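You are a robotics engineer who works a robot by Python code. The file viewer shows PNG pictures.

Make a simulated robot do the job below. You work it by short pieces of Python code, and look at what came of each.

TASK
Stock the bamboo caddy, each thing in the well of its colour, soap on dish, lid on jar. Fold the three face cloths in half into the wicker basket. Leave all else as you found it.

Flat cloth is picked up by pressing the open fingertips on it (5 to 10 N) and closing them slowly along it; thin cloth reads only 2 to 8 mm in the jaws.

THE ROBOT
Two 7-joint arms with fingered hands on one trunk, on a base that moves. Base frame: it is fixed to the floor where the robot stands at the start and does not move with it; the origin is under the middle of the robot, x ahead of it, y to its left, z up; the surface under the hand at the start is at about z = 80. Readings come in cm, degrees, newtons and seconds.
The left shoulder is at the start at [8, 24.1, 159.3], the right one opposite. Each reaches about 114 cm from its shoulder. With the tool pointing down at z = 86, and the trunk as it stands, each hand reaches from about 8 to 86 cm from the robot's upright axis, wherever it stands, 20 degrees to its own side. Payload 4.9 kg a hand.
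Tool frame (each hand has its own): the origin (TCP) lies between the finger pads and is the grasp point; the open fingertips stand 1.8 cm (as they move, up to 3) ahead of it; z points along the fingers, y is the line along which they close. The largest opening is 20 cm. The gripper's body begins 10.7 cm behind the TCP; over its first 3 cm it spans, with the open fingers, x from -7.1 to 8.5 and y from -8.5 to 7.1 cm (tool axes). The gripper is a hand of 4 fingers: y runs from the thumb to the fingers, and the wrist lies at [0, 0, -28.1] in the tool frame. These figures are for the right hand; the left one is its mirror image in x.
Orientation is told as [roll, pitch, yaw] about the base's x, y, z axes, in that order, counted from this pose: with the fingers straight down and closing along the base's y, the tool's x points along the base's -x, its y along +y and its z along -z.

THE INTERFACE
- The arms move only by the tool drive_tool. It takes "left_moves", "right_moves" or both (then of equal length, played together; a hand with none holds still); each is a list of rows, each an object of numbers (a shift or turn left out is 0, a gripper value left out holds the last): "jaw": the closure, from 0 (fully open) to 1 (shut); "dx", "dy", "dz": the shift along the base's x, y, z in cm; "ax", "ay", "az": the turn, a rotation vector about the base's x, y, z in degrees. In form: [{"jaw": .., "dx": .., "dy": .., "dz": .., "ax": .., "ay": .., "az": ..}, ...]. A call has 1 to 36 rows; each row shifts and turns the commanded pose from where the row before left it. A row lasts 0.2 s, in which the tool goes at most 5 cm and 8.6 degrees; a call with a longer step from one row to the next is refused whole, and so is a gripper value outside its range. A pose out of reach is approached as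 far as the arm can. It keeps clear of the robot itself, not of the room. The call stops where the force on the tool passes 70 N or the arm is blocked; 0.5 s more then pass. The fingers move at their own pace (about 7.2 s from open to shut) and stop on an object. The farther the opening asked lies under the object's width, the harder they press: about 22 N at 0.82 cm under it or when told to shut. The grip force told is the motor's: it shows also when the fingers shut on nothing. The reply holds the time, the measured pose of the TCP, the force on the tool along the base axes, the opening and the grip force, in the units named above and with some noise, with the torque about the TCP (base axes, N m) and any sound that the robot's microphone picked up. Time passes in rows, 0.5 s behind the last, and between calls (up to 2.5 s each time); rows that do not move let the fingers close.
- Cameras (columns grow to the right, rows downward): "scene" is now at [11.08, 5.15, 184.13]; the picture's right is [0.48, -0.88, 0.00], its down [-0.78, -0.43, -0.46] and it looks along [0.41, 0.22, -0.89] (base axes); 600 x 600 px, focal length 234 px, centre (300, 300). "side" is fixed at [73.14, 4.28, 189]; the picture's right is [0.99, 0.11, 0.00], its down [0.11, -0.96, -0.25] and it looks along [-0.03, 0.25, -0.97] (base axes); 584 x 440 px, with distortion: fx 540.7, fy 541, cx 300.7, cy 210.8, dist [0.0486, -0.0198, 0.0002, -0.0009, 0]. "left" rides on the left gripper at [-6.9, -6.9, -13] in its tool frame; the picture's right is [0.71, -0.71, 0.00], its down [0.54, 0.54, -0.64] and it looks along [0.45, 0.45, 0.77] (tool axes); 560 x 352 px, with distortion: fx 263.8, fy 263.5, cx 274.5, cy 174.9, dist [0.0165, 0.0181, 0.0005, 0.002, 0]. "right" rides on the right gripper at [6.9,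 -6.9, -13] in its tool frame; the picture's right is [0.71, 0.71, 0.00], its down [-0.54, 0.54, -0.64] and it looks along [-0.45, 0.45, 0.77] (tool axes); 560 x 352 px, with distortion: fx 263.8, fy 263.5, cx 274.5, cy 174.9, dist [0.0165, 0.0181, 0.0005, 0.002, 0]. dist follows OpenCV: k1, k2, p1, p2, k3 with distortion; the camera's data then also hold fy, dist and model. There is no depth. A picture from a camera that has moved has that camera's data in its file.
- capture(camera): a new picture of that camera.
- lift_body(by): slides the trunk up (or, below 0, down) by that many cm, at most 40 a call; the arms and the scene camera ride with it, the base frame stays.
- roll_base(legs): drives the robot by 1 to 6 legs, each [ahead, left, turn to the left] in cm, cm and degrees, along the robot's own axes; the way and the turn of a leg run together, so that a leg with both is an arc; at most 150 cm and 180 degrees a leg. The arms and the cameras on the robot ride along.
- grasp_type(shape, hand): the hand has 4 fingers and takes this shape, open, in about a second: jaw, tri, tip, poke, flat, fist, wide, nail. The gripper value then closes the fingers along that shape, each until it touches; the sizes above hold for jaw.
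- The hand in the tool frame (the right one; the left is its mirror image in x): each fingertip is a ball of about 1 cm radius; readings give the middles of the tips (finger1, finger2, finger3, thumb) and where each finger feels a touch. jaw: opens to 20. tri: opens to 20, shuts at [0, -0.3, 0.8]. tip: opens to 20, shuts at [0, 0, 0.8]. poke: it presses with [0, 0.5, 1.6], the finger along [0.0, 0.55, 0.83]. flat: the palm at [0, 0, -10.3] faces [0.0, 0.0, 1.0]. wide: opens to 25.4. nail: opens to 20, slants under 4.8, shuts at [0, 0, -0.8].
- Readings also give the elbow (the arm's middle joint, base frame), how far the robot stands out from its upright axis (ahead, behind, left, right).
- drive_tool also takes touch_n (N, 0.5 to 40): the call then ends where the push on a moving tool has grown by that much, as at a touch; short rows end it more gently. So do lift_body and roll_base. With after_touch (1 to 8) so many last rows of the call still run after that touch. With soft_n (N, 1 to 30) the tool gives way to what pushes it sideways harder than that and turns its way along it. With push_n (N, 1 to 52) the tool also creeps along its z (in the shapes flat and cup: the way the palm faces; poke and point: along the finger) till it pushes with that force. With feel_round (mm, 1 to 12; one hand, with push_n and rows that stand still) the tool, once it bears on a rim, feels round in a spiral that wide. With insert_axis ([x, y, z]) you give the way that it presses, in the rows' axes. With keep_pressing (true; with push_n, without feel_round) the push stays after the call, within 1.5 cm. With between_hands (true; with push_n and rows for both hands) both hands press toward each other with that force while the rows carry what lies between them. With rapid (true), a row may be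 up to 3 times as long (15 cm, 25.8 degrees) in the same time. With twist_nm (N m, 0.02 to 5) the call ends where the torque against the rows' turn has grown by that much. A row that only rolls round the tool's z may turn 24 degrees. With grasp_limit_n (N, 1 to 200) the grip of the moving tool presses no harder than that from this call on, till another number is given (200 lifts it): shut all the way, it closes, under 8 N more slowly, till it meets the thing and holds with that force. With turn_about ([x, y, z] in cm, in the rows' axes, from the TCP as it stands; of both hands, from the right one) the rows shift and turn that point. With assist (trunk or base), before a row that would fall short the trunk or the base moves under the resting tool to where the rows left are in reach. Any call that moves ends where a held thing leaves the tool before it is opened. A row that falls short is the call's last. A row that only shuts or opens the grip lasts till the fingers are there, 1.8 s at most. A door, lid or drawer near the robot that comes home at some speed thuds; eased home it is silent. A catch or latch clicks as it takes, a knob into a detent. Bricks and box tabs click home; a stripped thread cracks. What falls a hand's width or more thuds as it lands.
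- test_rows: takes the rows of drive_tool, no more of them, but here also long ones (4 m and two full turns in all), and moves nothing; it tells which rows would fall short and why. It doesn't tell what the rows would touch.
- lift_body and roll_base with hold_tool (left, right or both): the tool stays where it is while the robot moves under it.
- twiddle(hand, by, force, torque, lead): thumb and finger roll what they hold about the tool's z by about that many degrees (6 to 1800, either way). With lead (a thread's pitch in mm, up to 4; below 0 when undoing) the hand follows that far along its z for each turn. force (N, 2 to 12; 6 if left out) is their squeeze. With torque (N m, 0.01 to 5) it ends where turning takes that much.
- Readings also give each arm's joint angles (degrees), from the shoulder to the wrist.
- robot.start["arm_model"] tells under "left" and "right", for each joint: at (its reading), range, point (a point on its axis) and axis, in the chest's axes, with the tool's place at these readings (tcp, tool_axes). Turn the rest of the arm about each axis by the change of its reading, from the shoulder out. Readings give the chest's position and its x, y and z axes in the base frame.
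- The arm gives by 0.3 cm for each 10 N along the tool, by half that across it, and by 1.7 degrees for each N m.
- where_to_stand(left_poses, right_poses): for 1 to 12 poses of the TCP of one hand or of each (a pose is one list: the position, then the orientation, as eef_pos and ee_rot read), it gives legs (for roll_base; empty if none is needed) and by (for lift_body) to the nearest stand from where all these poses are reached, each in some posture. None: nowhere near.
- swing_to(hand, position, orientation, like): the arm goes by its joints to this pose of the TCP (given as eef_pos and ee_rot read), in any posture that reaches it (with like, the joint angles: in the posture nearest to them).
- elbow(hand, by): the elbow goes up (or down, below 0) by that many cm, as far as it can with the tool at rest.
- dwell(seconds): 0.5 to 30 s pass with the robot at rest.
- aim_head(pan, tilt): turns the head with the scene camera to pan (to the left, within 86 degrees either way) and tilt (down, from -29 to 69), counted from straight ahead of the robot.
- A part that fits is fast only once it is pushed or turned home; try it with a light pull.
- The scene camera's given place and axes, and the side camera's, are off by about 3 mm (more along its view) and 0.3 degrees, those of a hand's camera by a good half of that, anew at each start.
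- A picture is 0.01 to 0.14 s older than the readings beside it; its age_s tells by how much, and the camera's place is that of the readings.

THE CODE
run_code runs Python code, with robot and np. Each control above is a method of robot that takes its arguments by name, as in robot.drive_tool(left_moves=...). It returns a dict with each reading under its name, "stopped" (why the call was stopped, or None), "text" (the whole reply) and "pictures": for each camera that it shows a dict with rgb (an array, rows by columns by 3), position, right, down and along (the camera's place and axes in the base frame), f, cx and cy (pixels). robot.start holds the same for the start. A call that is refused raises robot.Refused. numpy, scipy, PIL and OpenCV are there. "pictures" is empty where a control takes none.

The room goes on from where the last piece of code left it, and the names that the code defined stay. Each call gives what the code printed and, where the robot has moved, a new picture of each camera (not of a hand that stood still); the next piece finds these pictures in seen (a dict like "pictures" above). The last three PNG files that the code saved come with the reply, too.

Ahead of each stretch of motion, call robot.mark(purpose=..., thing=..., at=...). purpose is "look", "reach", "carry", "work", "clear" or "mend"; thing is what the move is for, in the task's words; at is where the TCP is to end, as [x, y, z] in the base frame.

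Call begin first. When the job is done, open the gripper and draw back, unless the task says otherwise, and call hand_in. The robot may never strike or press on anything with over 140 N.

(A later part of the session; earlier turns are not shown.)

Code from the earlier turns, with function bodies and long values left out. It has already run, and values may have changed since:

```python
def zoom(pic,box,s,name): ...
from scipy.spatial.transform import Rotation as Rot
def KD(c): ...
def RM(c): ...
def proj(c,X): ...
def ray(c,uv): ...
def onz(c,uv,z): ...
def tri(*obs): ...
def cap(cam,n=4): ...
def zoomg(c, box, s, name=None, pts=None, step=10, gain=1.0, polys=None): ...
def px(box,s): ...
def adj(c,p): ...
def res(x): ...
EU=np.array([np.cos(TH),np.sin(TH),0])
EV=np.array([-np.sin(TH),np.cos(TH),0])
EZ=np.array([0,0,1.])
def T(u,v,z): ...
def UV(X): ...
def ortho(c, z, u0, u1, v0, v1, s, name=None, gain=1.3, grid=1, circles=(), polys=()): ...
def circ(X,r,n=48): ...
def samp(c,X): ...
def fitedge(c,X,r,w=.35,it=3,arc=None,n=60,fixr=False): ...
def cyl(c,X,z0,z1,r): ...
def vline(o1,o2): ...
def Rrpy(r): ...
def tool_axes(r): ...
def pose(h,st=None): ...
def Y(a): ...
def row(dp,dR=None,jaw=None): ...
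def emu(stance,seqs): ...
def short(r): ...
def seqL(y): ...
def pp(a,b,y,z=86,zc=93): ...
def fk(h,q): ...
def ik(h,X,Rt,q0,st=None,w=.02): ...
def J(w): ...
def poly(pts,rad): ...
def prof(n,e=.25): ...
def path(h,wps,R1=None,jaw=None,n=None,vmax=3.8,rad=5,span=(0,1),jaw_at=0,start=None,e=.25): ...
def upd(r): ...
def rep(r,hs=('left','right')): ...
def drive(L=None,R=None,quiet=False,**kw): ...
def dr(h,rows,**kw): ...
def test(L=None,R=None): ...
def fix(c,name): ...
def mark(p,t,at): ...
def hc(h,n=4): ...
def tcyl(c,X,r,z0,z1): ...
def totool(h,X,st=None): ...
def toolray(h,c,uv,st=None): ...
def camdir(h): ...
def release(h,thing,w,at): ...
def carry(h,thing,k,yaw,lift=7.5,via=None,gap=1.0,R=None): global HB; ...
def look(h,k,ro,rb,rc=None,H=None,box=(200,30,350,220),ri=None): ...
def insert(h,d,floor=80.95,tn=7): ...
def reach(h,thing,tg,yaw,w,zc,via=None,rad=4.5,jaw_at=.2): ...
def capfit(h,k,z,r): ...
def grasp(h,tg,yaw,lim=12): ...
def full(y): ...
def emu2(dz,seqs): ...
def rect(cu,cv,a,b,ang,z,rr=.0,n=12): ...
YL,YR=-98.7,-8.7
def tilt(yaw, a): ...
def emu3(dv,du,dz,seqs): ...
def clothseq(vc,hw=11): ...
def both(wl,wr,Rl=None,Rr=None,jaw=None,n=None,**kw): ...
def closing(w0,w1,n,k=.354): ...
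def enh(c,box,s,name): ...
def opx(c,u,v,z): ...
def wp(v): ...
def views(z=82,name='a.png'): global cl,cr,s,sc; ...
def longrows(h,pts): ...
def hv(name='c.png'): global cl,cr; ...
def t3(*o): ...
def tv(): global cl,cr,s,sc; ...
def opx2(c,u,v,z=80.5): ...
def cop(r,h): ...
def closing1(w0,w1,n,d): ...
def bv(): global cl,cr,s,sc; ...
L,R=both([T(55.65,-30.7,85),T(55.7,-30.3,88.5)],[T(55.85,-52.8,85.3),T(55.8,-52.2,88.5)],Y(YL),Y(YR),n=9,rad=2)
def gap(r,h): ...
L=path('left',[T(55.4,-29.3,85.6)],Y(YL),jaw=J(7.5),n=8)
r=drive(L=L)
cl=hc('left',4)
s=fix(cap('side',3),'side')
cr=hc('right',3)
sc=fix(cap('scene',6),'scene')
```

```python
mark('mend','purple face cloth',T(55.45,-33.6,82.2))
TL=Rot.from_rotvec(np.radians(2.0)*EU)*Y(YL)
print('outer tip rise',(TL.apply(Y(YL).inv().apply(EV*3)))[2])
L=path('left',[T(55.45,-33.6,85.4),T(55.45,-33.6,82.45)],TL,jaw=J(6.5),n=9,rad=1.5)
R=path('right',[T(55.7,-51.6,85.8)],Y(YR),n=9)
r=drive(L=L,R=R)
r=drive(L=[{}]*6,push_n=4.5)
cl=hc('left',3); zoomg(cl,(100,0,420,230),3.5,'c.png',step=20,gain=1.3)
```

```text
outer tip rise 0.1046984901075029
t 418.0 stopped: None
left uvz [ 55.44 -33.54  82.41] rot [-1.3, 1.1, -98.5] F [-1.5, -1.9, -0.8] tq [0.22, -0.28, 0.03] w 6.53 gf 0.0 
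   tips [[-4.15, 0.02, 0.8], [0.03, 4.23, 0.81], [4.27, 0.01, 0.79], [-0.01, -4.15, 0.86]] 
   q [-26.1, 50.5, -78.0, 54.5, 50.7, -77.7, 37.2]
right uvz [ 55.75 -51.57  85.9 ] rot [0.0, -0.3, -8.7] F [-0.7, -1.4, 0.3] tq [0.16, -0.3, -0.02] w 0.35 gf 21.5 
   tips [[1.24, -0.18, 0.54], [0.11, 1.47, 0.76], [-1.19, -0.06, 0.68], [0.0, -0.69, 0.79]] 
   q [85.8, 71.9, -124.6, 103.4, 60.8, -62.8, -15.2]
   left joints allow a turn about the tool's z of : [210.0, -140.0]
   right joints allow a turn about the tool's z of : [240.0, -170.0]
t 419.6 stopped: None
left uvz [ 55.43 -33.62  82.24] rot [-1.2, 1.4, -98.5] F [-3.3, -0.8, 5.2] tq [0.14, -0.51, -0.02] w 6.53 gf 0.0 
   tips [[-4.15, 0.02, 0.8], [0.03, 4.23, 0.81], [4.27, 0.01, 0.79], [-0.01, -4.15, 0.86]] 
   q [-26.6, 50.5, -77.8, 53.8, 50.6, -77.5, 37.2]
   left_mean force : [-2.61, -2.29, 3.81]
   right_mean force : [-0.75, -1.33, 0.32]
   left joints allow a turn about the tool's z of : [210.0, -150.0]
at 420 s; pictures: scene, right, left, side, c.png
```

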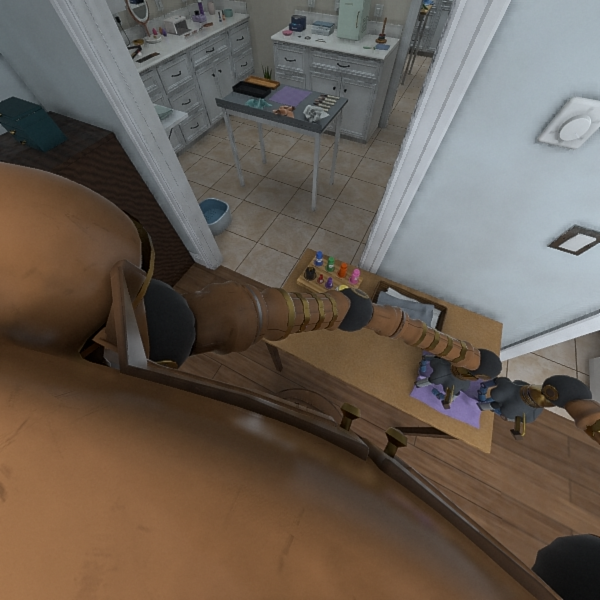

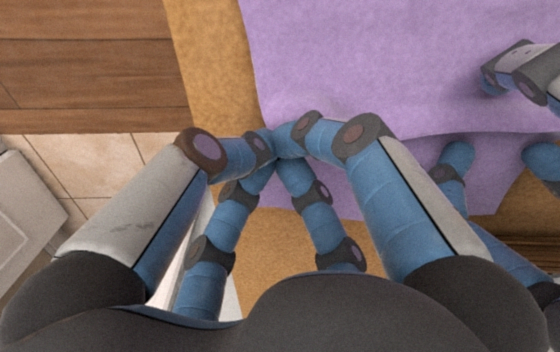

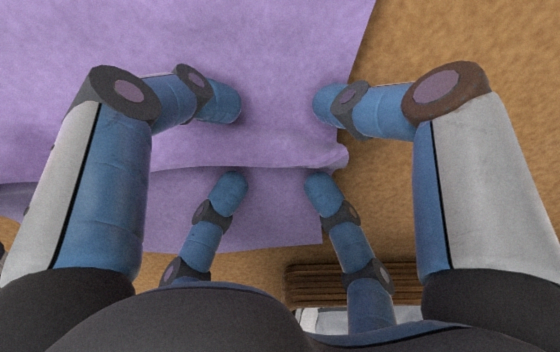

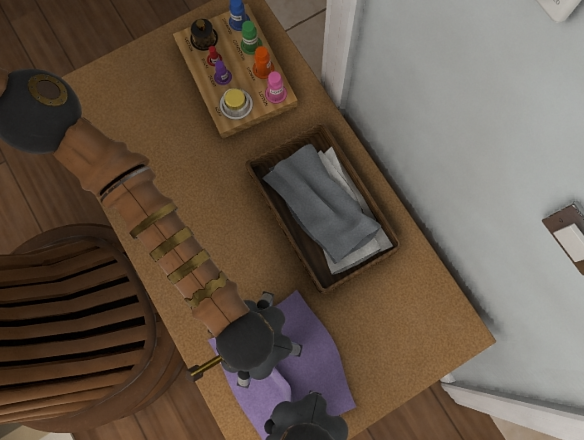

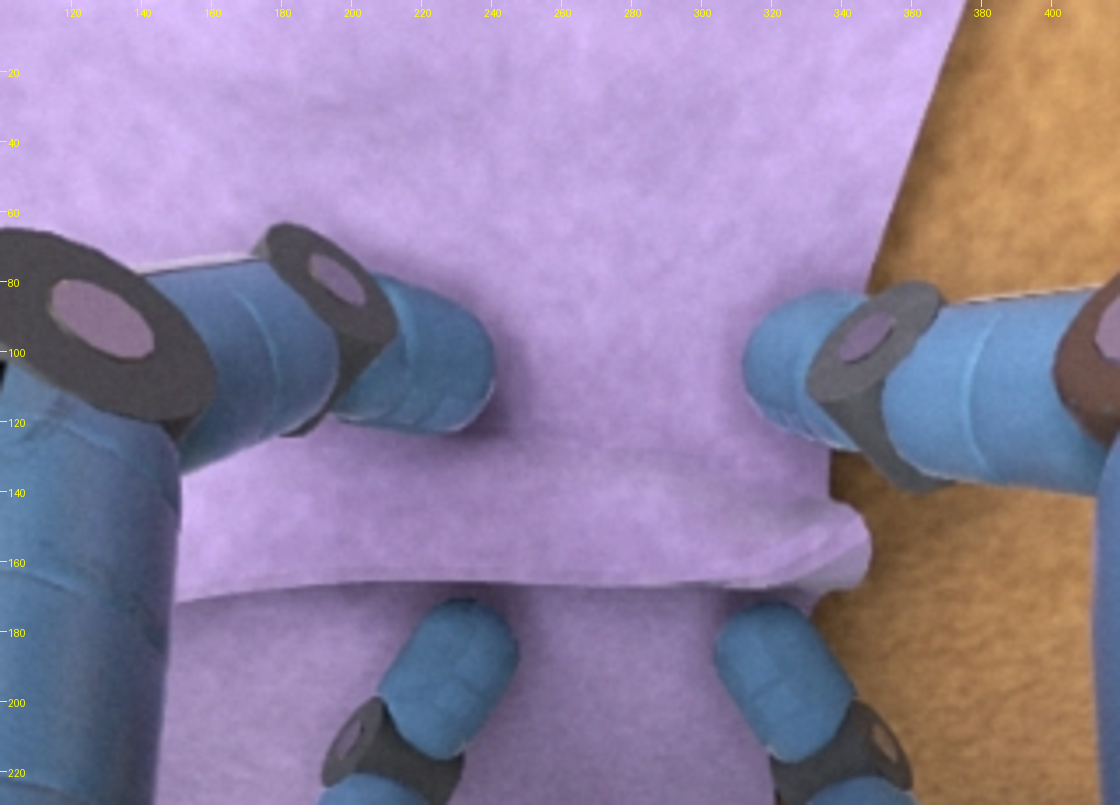

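```python
mark('mend','purple face cloth',T(55.45,-34.7,82.2))
L=closing1(6.5,1.2,14,-.2*EV)+[{'jaw':1.0}]*3
r=drive(L=L,push_n=4)
print(gap(r,'left'),gap(r,'right'))
hv()
```

```text
t 426.2 stopped: None
left uvz [ 55.35 -34.48  81.82] rot [-1.7, 1.6, -98.6] F [-1.1, 2.4, 3.7] tq [0.01, 0.21, -0.08] w 2.68 gf 22.1 
   tips [[-1.14, -0.62, 0.23], [0.24, 1.19, 0.14], [1.27, 0.36, 0.34], [-0.01, -1.61, 0.44]] 
   q [-29.4, 51.1, -76.6, 50.0, 51.3, -76.7, 36.0]
   left_mean force : [-1.29, 2.34, 3.91]
   right_mean force : [-0.22, -1.25, 0.35]
   left joints allow a turn about the tool's z of : [210.0, -150.0]
2.28 2.01
at 427 s; pictures: scene, left, side, c.png
```

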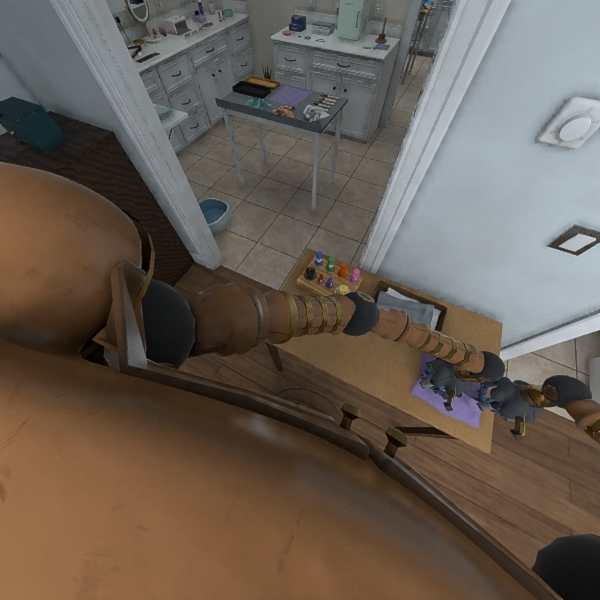

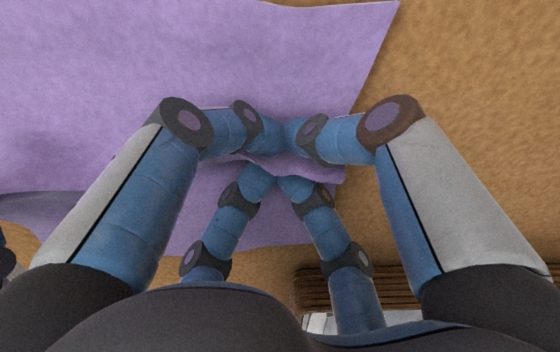

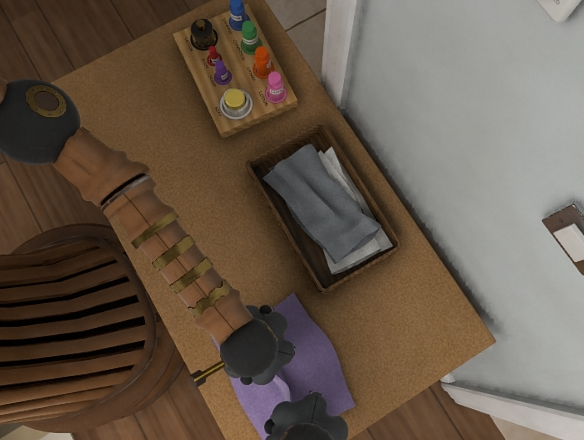

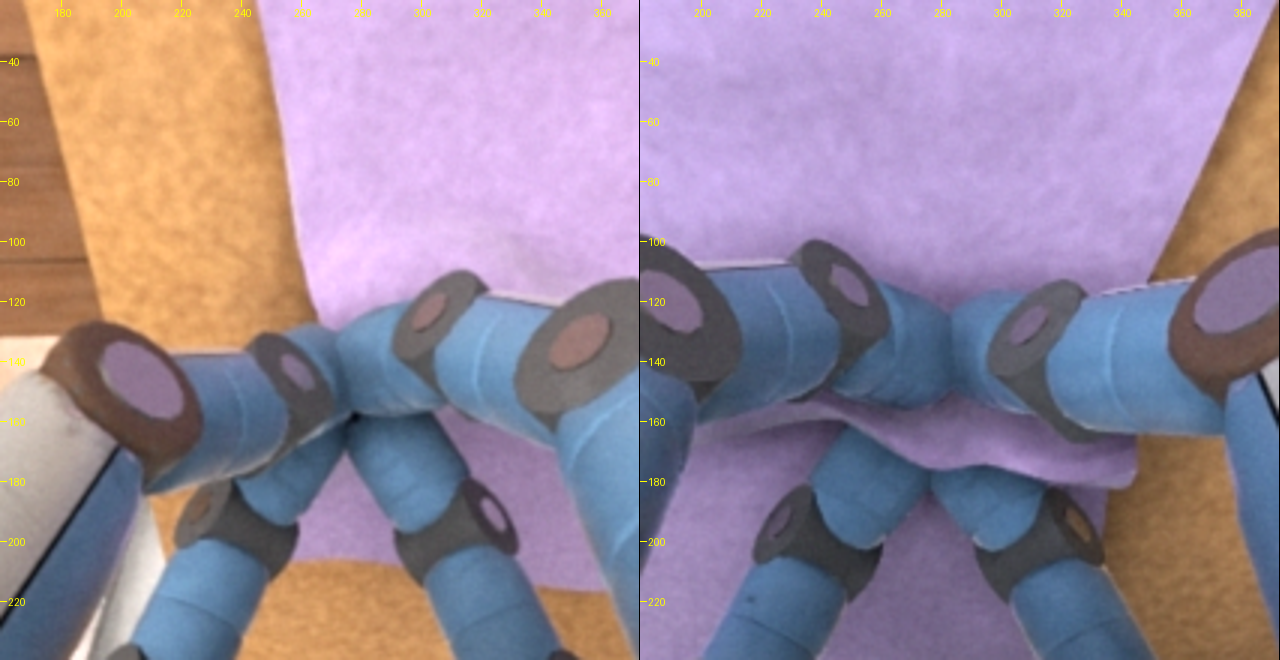

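```python
mark('carry','purple face cloth',T(58,-10.1,95))
L,R=both([T(55.4,-34.5,86),T(55.5,-33.5,90)],[T(55.7,-51.6,87.5),T(55.5,-50.7,90.8)],Y(YL),Y(YR),n=8,rad=2)
r=drive(L=L,R=R)
print(gap(r,'left'),gap(r,'right'))
if r['stopped'] is None and gap(r,'left')>1.9 and gap(r,'right')>1.85:
    L,R=both([T(55.7,-31,95.5),T(58,-10.1,95.5)],[T(55.7,-48.2,96.3),T(58,-27.3,96.3)],Y(YL),Y(YR),n=17,rad=4)
    r=drive(L=L,R=R)
    print(gap(r,'left'),gap(r,'right'))
tv()
zoomg(sc,(350,290,470,400),8,'b.png',gain=1.5)
```

```text
t 428.7 stopped: None
left uvz [ 55.54 -33.58  89.86] rot [0.2, 0.0, -98.6] F [1.3, 0.7, -0.9] tq [-0.27, 0.17, -0.17] w 2.44 gf 21.9 
   tips [[-1.14, -0.62, 0.23], [0.06, 1.2, 0.3], [1.3, 0.35, 0.28], [-0.03, -1.51, 0.37]] 
   q [-20.2, 51.9, -77.5, 67.5, 50.2, -85.2, 41.0]
right uvz [ 55.5  -50.77  90.7 ] rot [0.2, 0.2, -8.8] F [-1.2, -0.6, -2.0] tq [0.1, -0.29, -0.05] w 0.35 gf 22.2 
   tips [[1.24, -0.18, 0.54], [0.11, 1.47, 0.76], [-1.19, -0.06, 0.68], [0.0, -0.69, 0.79]] 
   q [87.0, 75.2, -122.1, 109.1, 63.4, -66.1, -13.7]
   left joints allow a turn about the tool's z of : [220.0, -150.0]
   right joints allow a turn about the tool's z of : [240.0, -170.0]
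2.18 2.01
t 432.6 stopped: None
left uvz [ 57.94 -10.14  95.5 ] rot [0.1, 0.0, -98.6] F [0.7, -1.2, 0.0] tq [0.14, 0.04, 0.05] w 2.42 gf 22.2 
   tips [[-0.95, -0.62, 0.2], [0.1, 1.23, 0.37], [1.3, 0.35, 0.28], [-0.03, -1.51, 0.37]] 
   q [19.5, 46.2, -90.8, 104.3, 46.7, -99.0, 37.3]
right uvz [ 58.   -27.27  96.36] rot [-0.3, 0.3, -8.8] F [-2.1, 1.2, 0.2] tq [-0.17, -0.5, -0.05] w 0.35 gf 22.1 
   tips [[1.24, -0.18, 0.54], [0.11, 1.47, 0.76], [-1.19, -0.06, 0.68], [0.0, -0.69, 0.79]] 
   q [67.3, 69.0, -115.7, 121.9, 58.5, -81.3, 16.3]
   left joints allow a turn about the tool's z of : [230.0, -160.0]
   right joints allow a turn about the tool's z of : [190.0, -210.0]
2.13 2.01
at 434 s; pictures: scene, right, left, side, c.png, a.png, b.png
```

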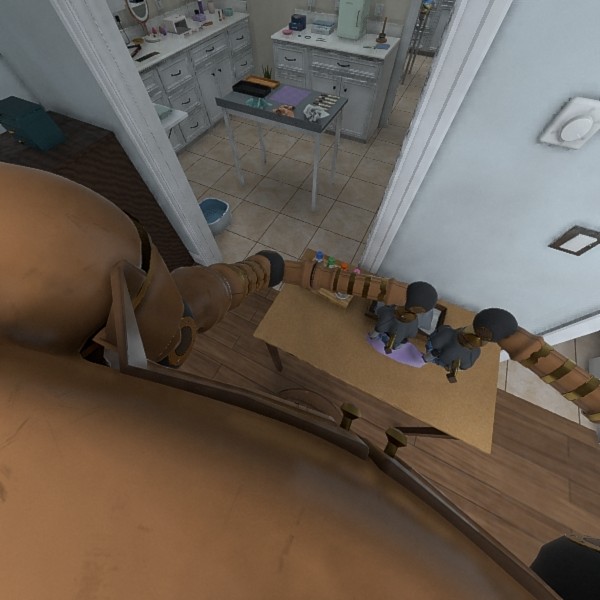

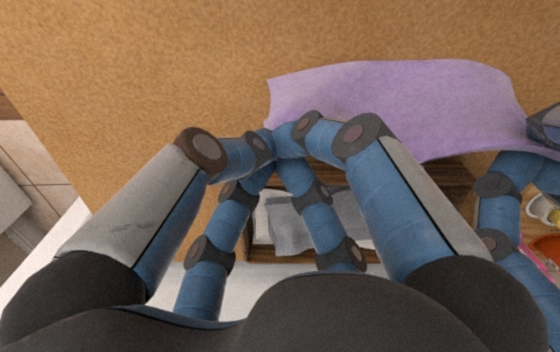

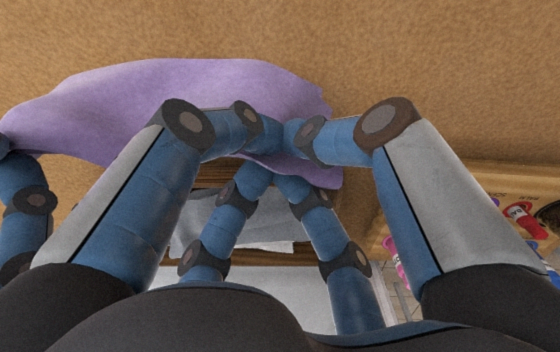

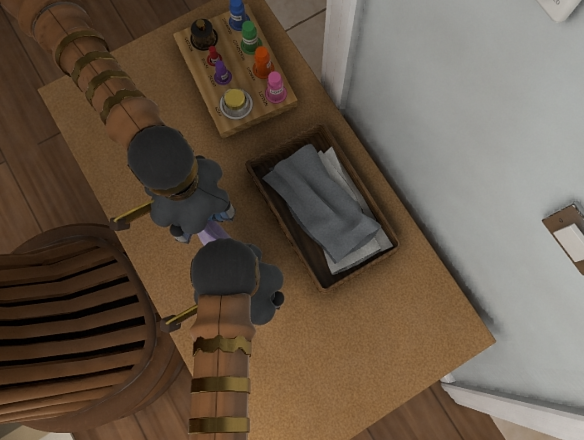

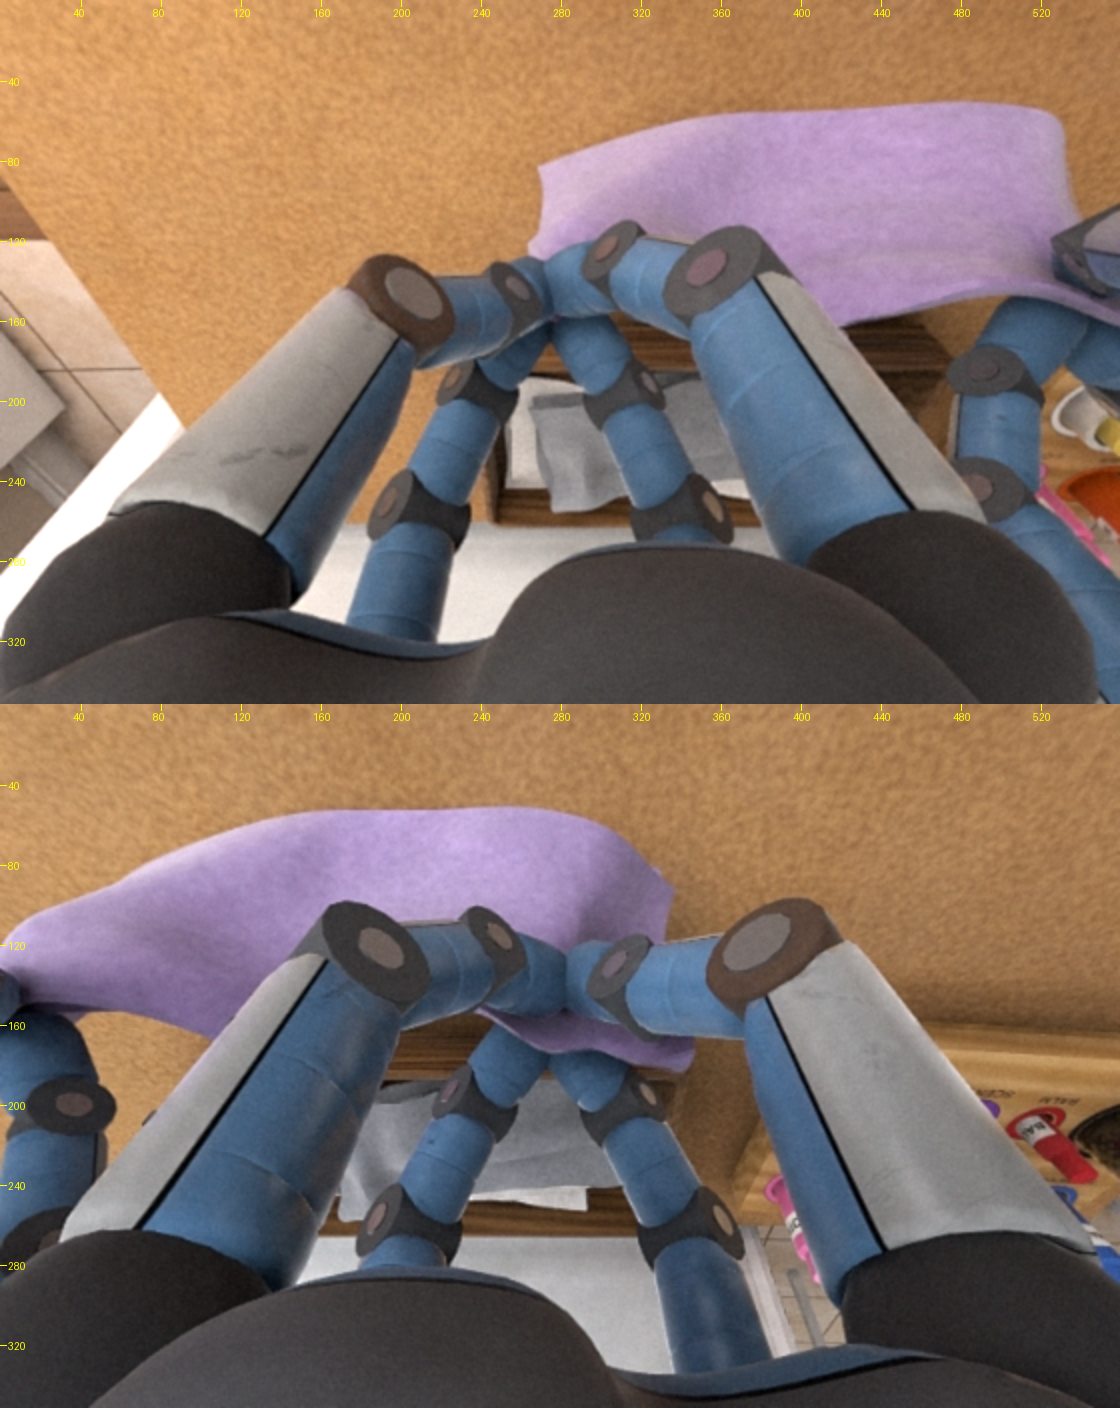

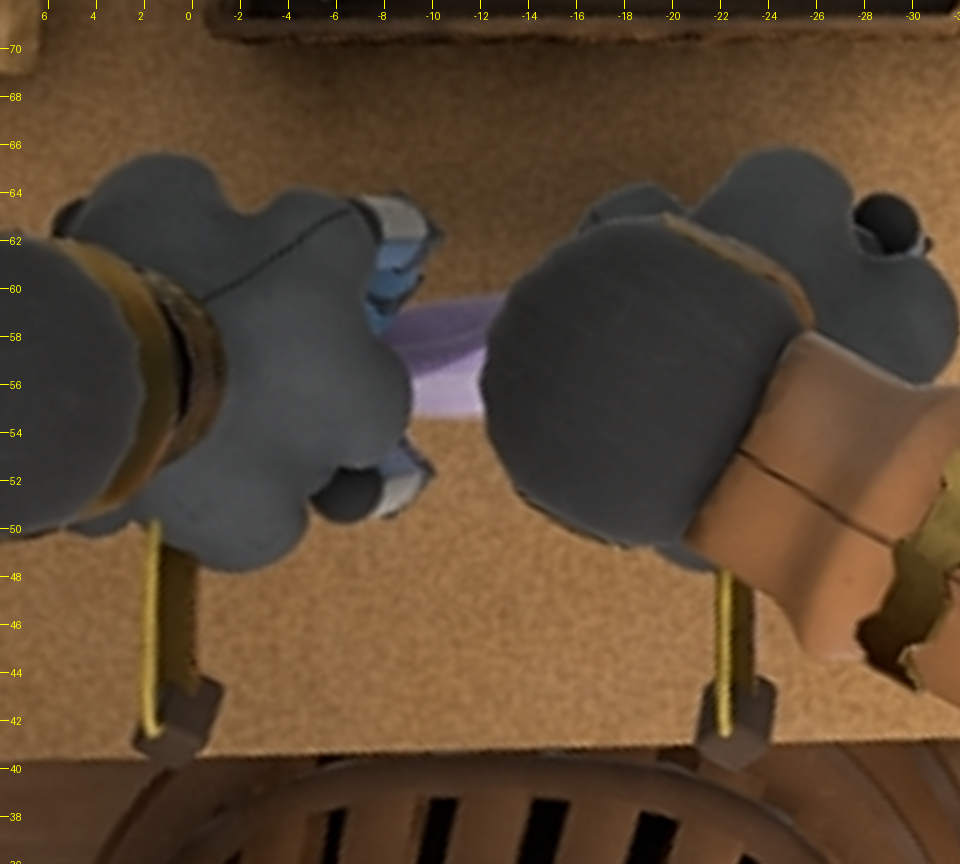

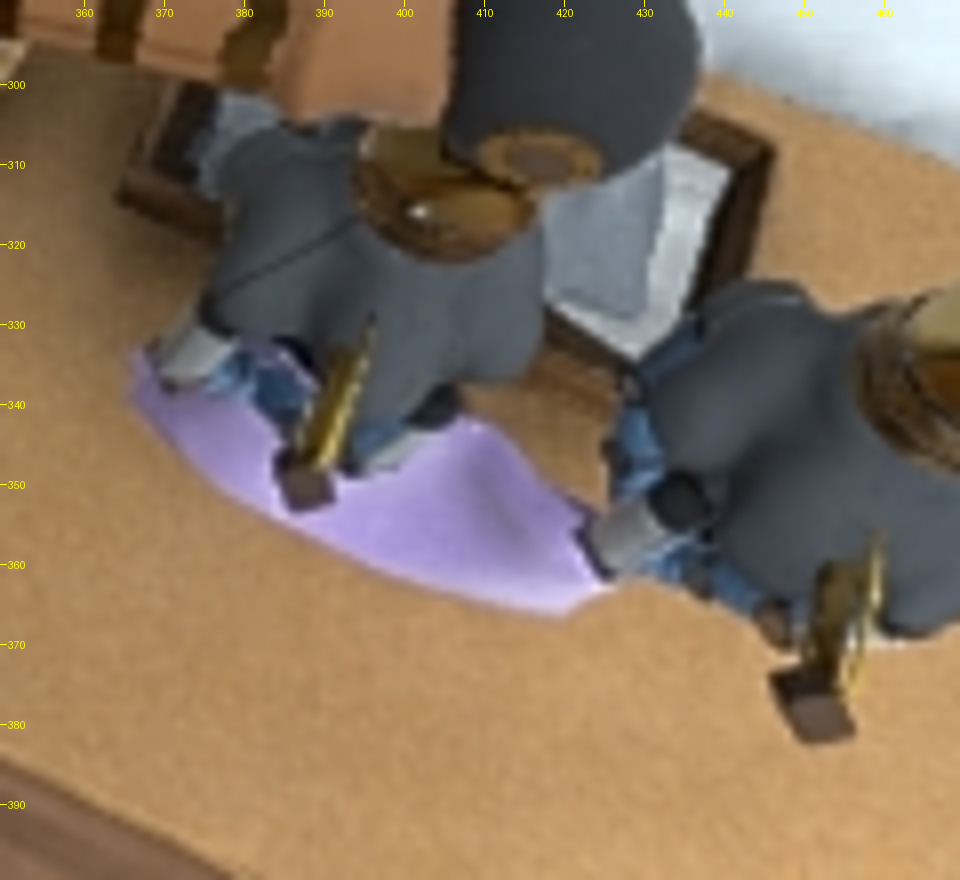

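```python
t3((cr,(268,82)),(sc,(419.5,366.5)))
t3((cl,(336,92)),(sc,(365.8,334)))
t3((cl,(330,85)),(sc,(365.6,339)))
t3((cl,(300,60)),(cr,(528,58)))
for z in (84,85,86,87): print(z,UV(onz(cl,(200,52),z)).round(1),UV(onz(cr,(440,53),z)).round(1))
print(UV(onz(cl,(345,175),96)).round(1))
```

```text
[ 57.2 -28.   85.3] [array([-0.2, -1. ]), array([ 0. , -0.2])]
[57.7 -5.3 88. ] [array([0.4, 9.5]), array([-0.6,  1.8])]
[56.6 -5.9 87.7] [array([0.1, 1.4]), array([-0.1,  0.3])]
[54.5 -8.5 88.3] [array([-0.1,  1.9]), array([ 0.8, -1.9])]
84 [ 55.1 -16.8  84. ] [ 55.3 -12.5  84. ]
85 [ 54.8 -16.6  85. ] [ 55.  -13.1  85. ]
86 [ 54.5 -16.3  86. ] [ 54.7 -13.7  86. ]
87 [ 54.2 -16.   87. ] [ 54.5 -14.2  87. ]
[58.8 -6.  96. ]
at 434 s; pictures: none, as the robot has not moved
```

```python
mark('work','purple face cloth',T(83.3,-10.8,87.3))
L,R=both([T(66,-10.8,92.5),T(73,-10.8,88.6),T(83.3,-10.8,87.2)],[T(66,-28.1,93.2),T(73,-28.1,89.2),T(83.6,-28.1,87.7)],Y(YL),Y(YR),n=22,rad=4)
print(test(L,R))
r=drive(L=L,R=R)
print(gap(r,'left'),gap(r,'right'))
bv()
```

```text
ok
t 438.8 stopped: None
left uvz [ 83.36 -10.84  87.2 ] rot [-0.2, -0.3, -98.7] F [0.5, -0.7, -0.8] tq [-0.09, 0.02, -0.07] w 2.42 gf 22.0 
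   tips [[-1.1, -0.58, 0.27], [-0.02, 1.17, 0.24], [1.2, 0.37, 0.15], [-0.03, -1.51, 0.37]] 
   q [-3.1, 57.2, -76.4, 46.2, 57.3, -76.5, 5.1]
right uvz [ 83.6  -28.1   87.67] rot [0.1, -0.4, -8.8] F [-4.1, -0.5, -0.5] tq [0.02, -0.91, -0.13] w 0.35 gf 22.6 
   tips [[1.24, -0.18, 0.54], [0.11, 1.47, 0.76], [-1.19, -0.06, 0.68], [0.0, -0.69, 0.79]] 
   q [40.1, 65.0, -102.8, 70.5, 68.8, -70.4, -8.7]
   left joints allow a turn about the tool's z of : [180.0, -170.0]
   right joints allow a turn about the tool's z of : [200.0, -160.0]
2.06 2.01
at 439 s; pictures: scene, right, left, side, c.png, a.png, b.png
```

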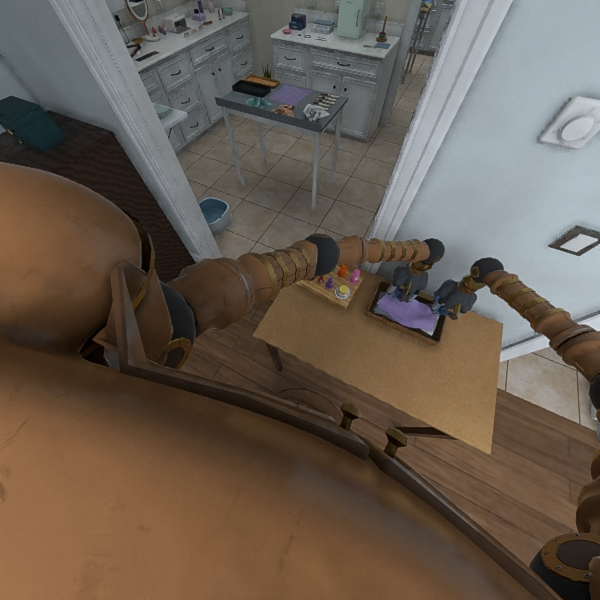

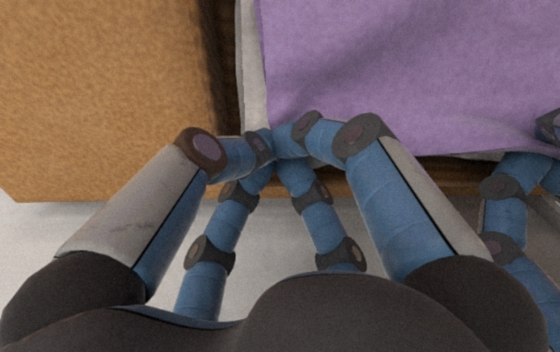

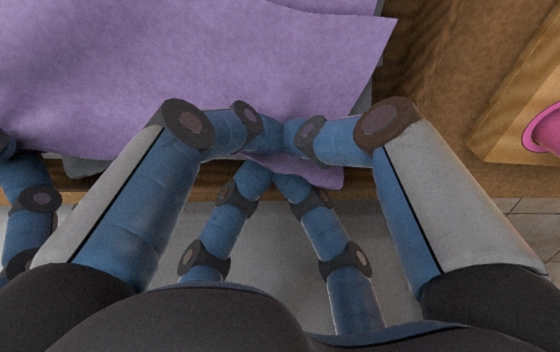

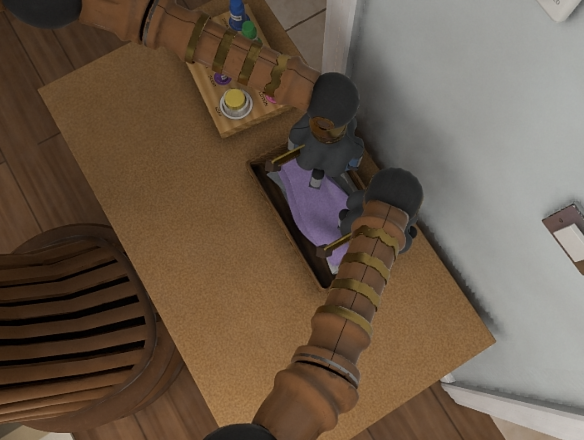

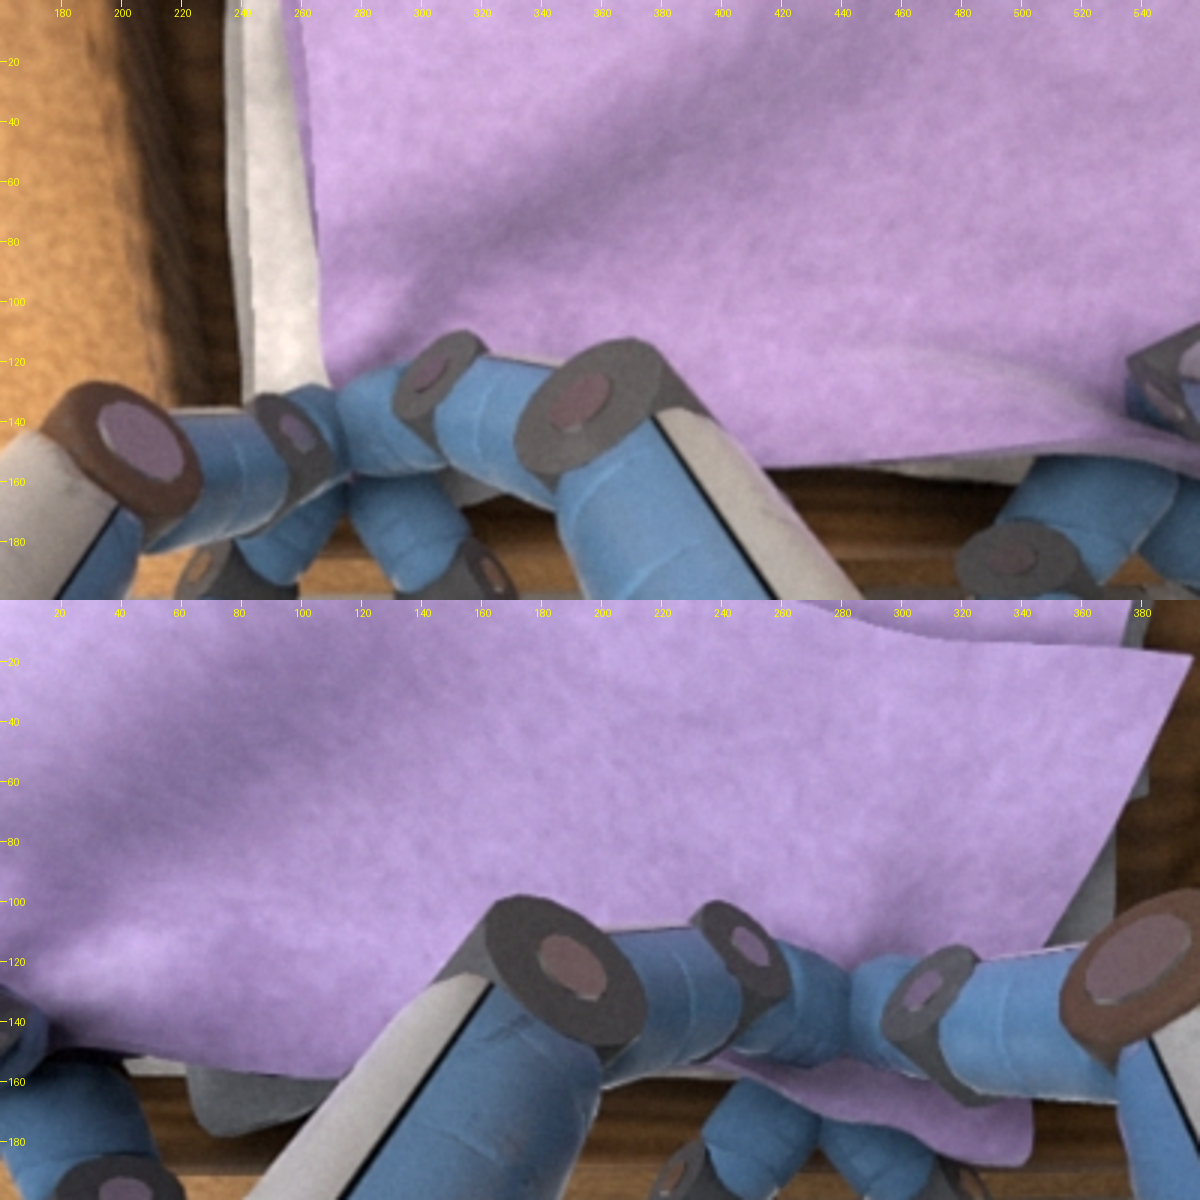

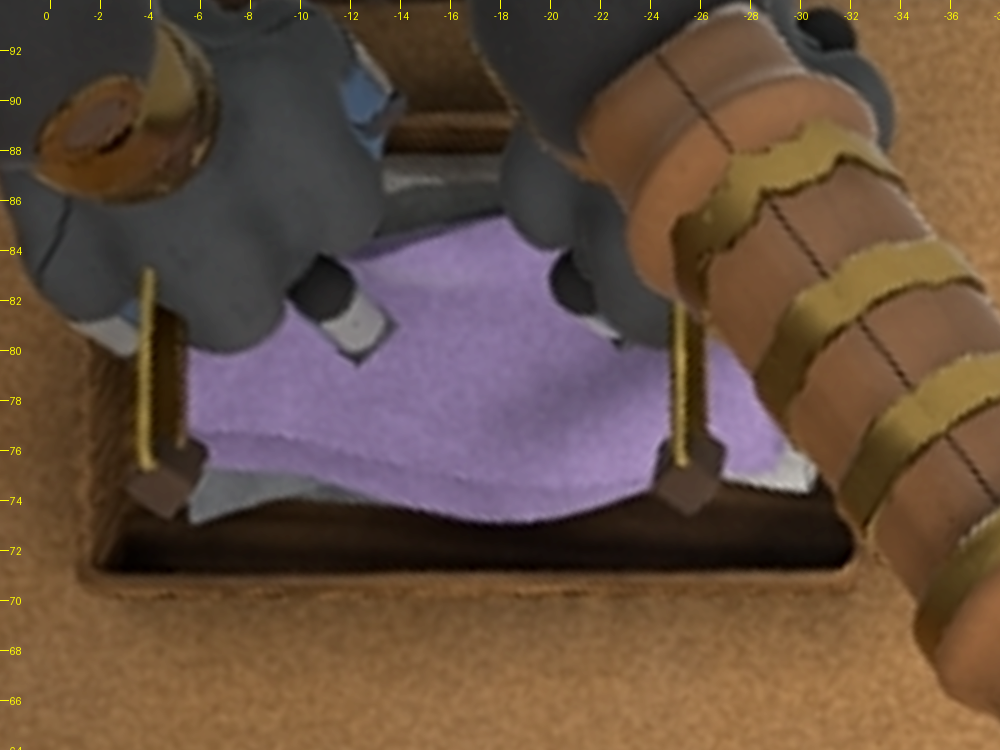

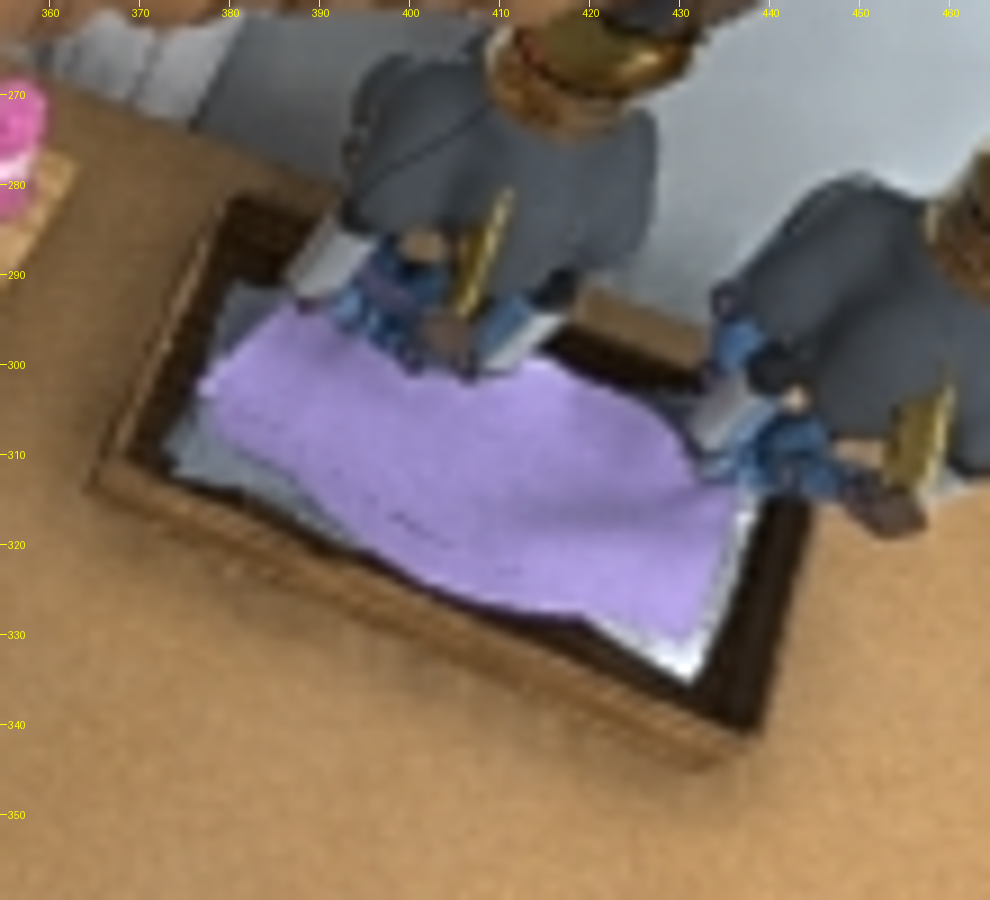

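```python
mark('clear','purple face cloth',T(84.2,-10.8,86.5))
L,R=both([T(83.6,-10.8,86.3)],[T(83.8,-28.1,86.6)],Y(YL),Y(YR),n=3)
n=8
L+=[row(EU*.8/n+EZ*.35/n,None,J(4.8)) for i in range(n)]
R+=[row(EU*.6/n+EZ*.1/n,None,J(4.5)) for i in range(n)]
r=drive(L=L,R=R)
mark('clear','purple face cloth',T(80,-9,93.5))
pl,_=pose('left'); pr,_=pose('right')
L,R=both([pl+EZ*4.5,T(80,-9,93.5)],[pr+EZ*4.5,T(80,-29,93.5)],None,None,n=7,rad=2.5)
for x in L[3:]: x['jaw']=J(9)
for x in R[3:]: x['jaw']=J(9)
r=drive(L=L,R=R)
cl=hc('left',3); cr=hc('right',3)
ortho(cl,84,68,92,-34,0,30,'a.png',grid=1)
ortho(cr,84,68,92,-34,0,30,'b.png',grid=1)
```

```text
t 441.8 stopped: None
left uvz [ 84.38 -10.77  86.55] rot [-0.2, -0.2, -98.6] F [0.2, -0.4, -0.4] tq [-0.05, 0.06, -0.03] w 4.75 gf 0.0 
   tips [[-3.41, -0.08, 0.77], [0.05, 3.44, 0.8], [3.41, 0.01, 0.85], [0.0, -3.38, 0.82]] 
   q [-5.4, 57.7, -75.3, 41.3, 57.9, -74.9, 2.6]
right uvz [ 84.38 -28.13  86.72] rot [-0.1, 0.0, -8.3] F [-3.1, -1.1, 0.0] tq [0.26, -0.78, -0.03] w 4.47 gf 0.0 
   tips [[3.27, 0.1, 0.81], [0.02, 3.17, 0.78], [-3.21, 0.05, 0.81], [0.05, -3.24, 0.79]] 
   q [38.3, 64.3, -102.0, 66.8, 69.5, -69.9, -11.2]
   left joints allow a turn about the tool's z of : [170.0, -180.0]
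   right joints allow a turn about the tool's z of : [200.0, -160.0]
t 443.6 stopped: None
left uvz [80.01 -8.98 93.54] rot [0.0, 0.0, -98.6] F [-0.8, 1.1, -1.1] tq [-0.32, -0.21, -0.02] w 8.84 gf 0.1 
   tips [[-5.59, 0.01, 0.75], [-0.01, 5.39, 0.73], [5.36, 0.02, 0.91], [-0.05, -5.51, 0.86]] 
   q [7.5, 57.0, -79.6, 67.2, 55.6, -85.7, 13.8]
right uvz [ 80.03 -28.97  93.47] rot [-0.1, -0.1, -8.3] F [-2.2, -0.2, 1.5] tq [0.0, -0.46, -0.08] w 8.95 gf 0.0 
   tips [[5.48, -0.03, 0.73], [0.14, 5.5, 0.78], [-5.48, -0.09, 0.88], [-0.05, -5.5, 0.82]] 
   q [47.0, 68.3, -103.0, 83.8, 68.8, -75.6, -4.1]
   left joints allow a turn about the tool's z of : [190.0, -170.0]
   right joints allow a turn about the tool's z of : [210.0, -170.0]
at 444 s; pictures: scene, right, left, side, a.png, b.png
```

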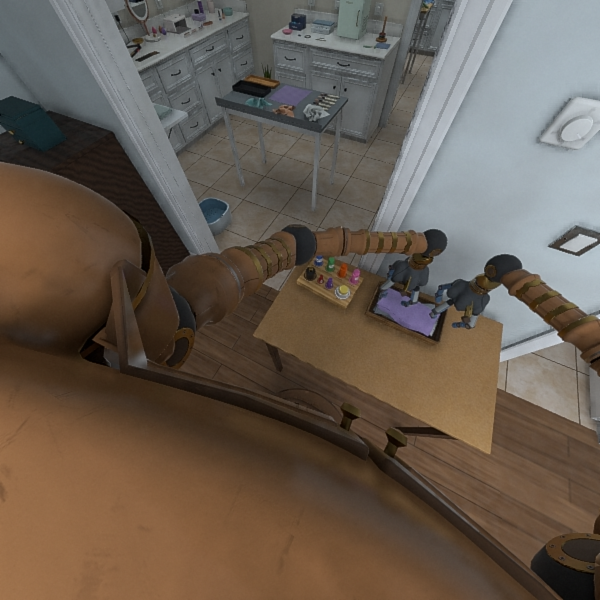

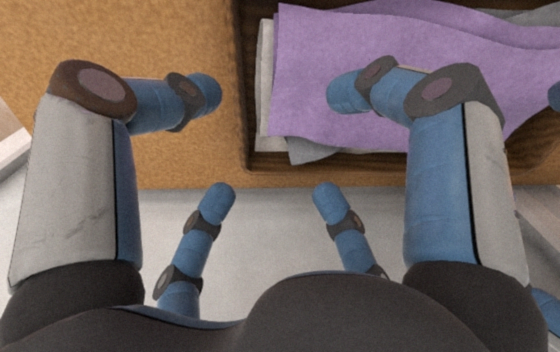

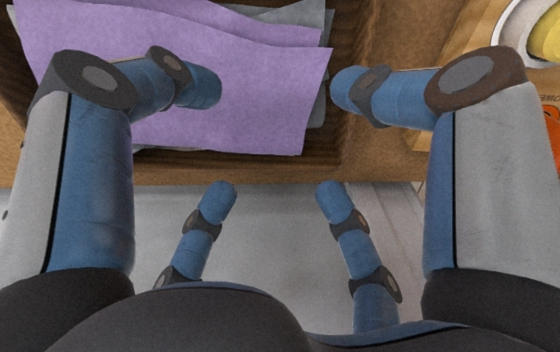

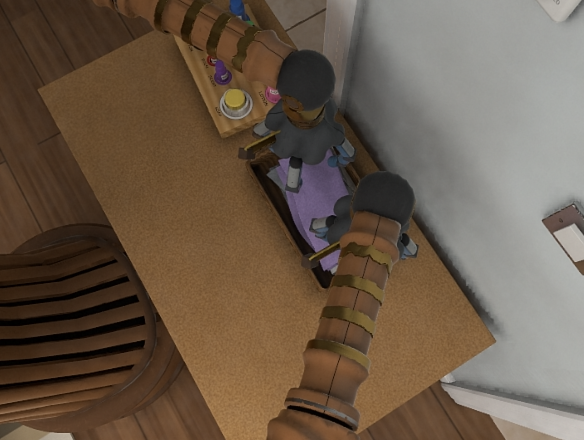

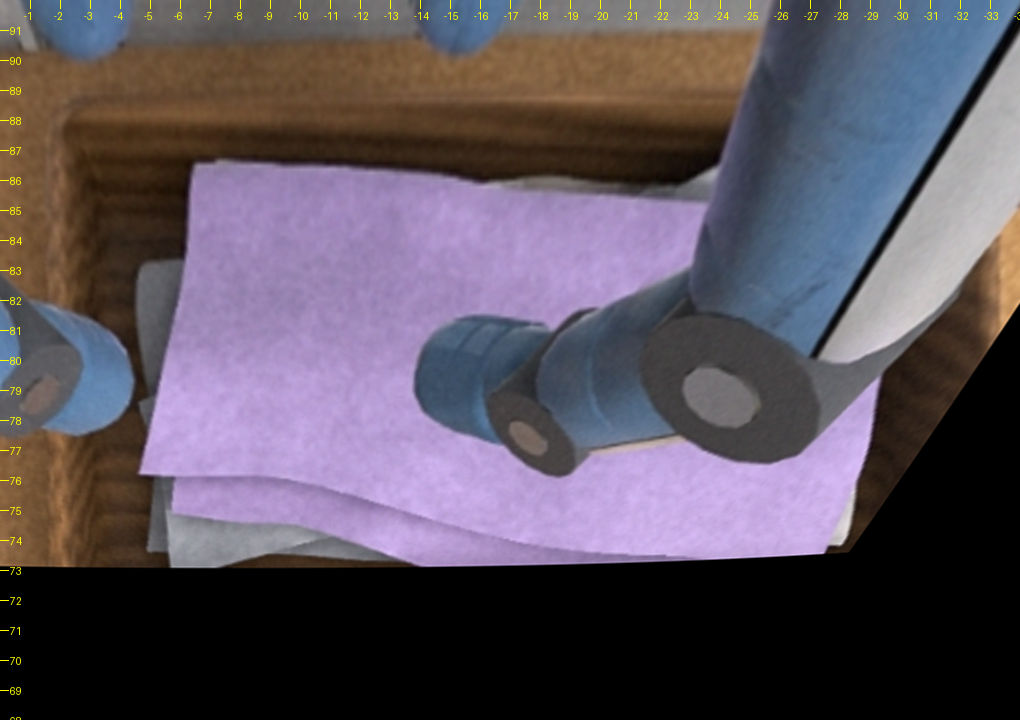

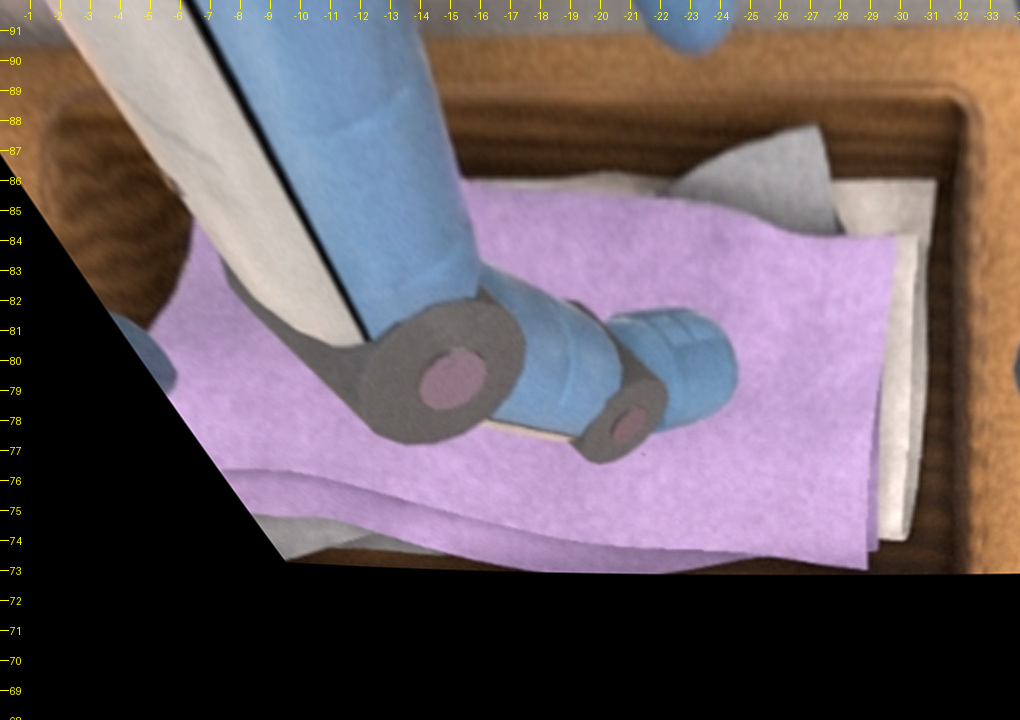

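```python
mark('clear','face cloths',T(50,10,104))
L,R=both([T(70,-5,101),T(50,10,104)],[T(70,-32,101),T(50,-40,104)],Y(YL),Y(YR),jaw=0.0,n=16,rad=8,jaw_at=.15)
L+=[{'jaw':0.0}]; R+=[{'jaw':0.0}]
print(test(L,R))
r=drive(L=L,R=R)
s=fix(cap('side',8),'side'); ortho(s,83.5,66,94,-38,2,26,'a.png',grid=2)
zoomg(s,(160,0,320,150),7,'b.png',gain=1.3,step=20)
sc=fix(cap('scene',12),'scene'); zoomg(sc,(285,235,460,355),7,'c.png',gain=1.4,step=20)
```

```text
ok
t 447.3 stopped: None
left uvz [ 49.98  10.04 104.03] rot [0.0, 0.0, -98.6] F [1.2, -0.8, -0.8] tq [0.23, 0.12, -0.06] w 19.95 gf 0.0 
   tips [[-11.07, -0.06, 0.88], [0.09, 10.94, 0.76], [11.0, 0.03, 0.75], [-0.01, -10.96, 0.83]] 
   q [51.0, 60.8, -108.5, 135.9, 56.9, -99.0, 42.9]
right uvz [ 49.97 -39.96 104.02] rot [0.1, 0.2, -8.8] F [0.3, 1.7, -1.5] tq [-0.31, -0.04, -0.06] w 19.87 gf 0.0 
   tips [[10.87, 0.03, 0.76], [-0.02, 10.98, 0.76], [-10.95, -0.03, 0.83], [-0.05, -11.03, 0.82]] 
   q [89.3, 79.2, -114.7, 134.1, 64.8, -80.3, 3.6]
   left joints allow a turn about the tool's z of : [250.0, -140.0]
   right joints allow a turn about the tool's z of : [190.0, -200.0]
at 447 s; pictures: scene, right, left, side, a.png, b.png, c.png
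```

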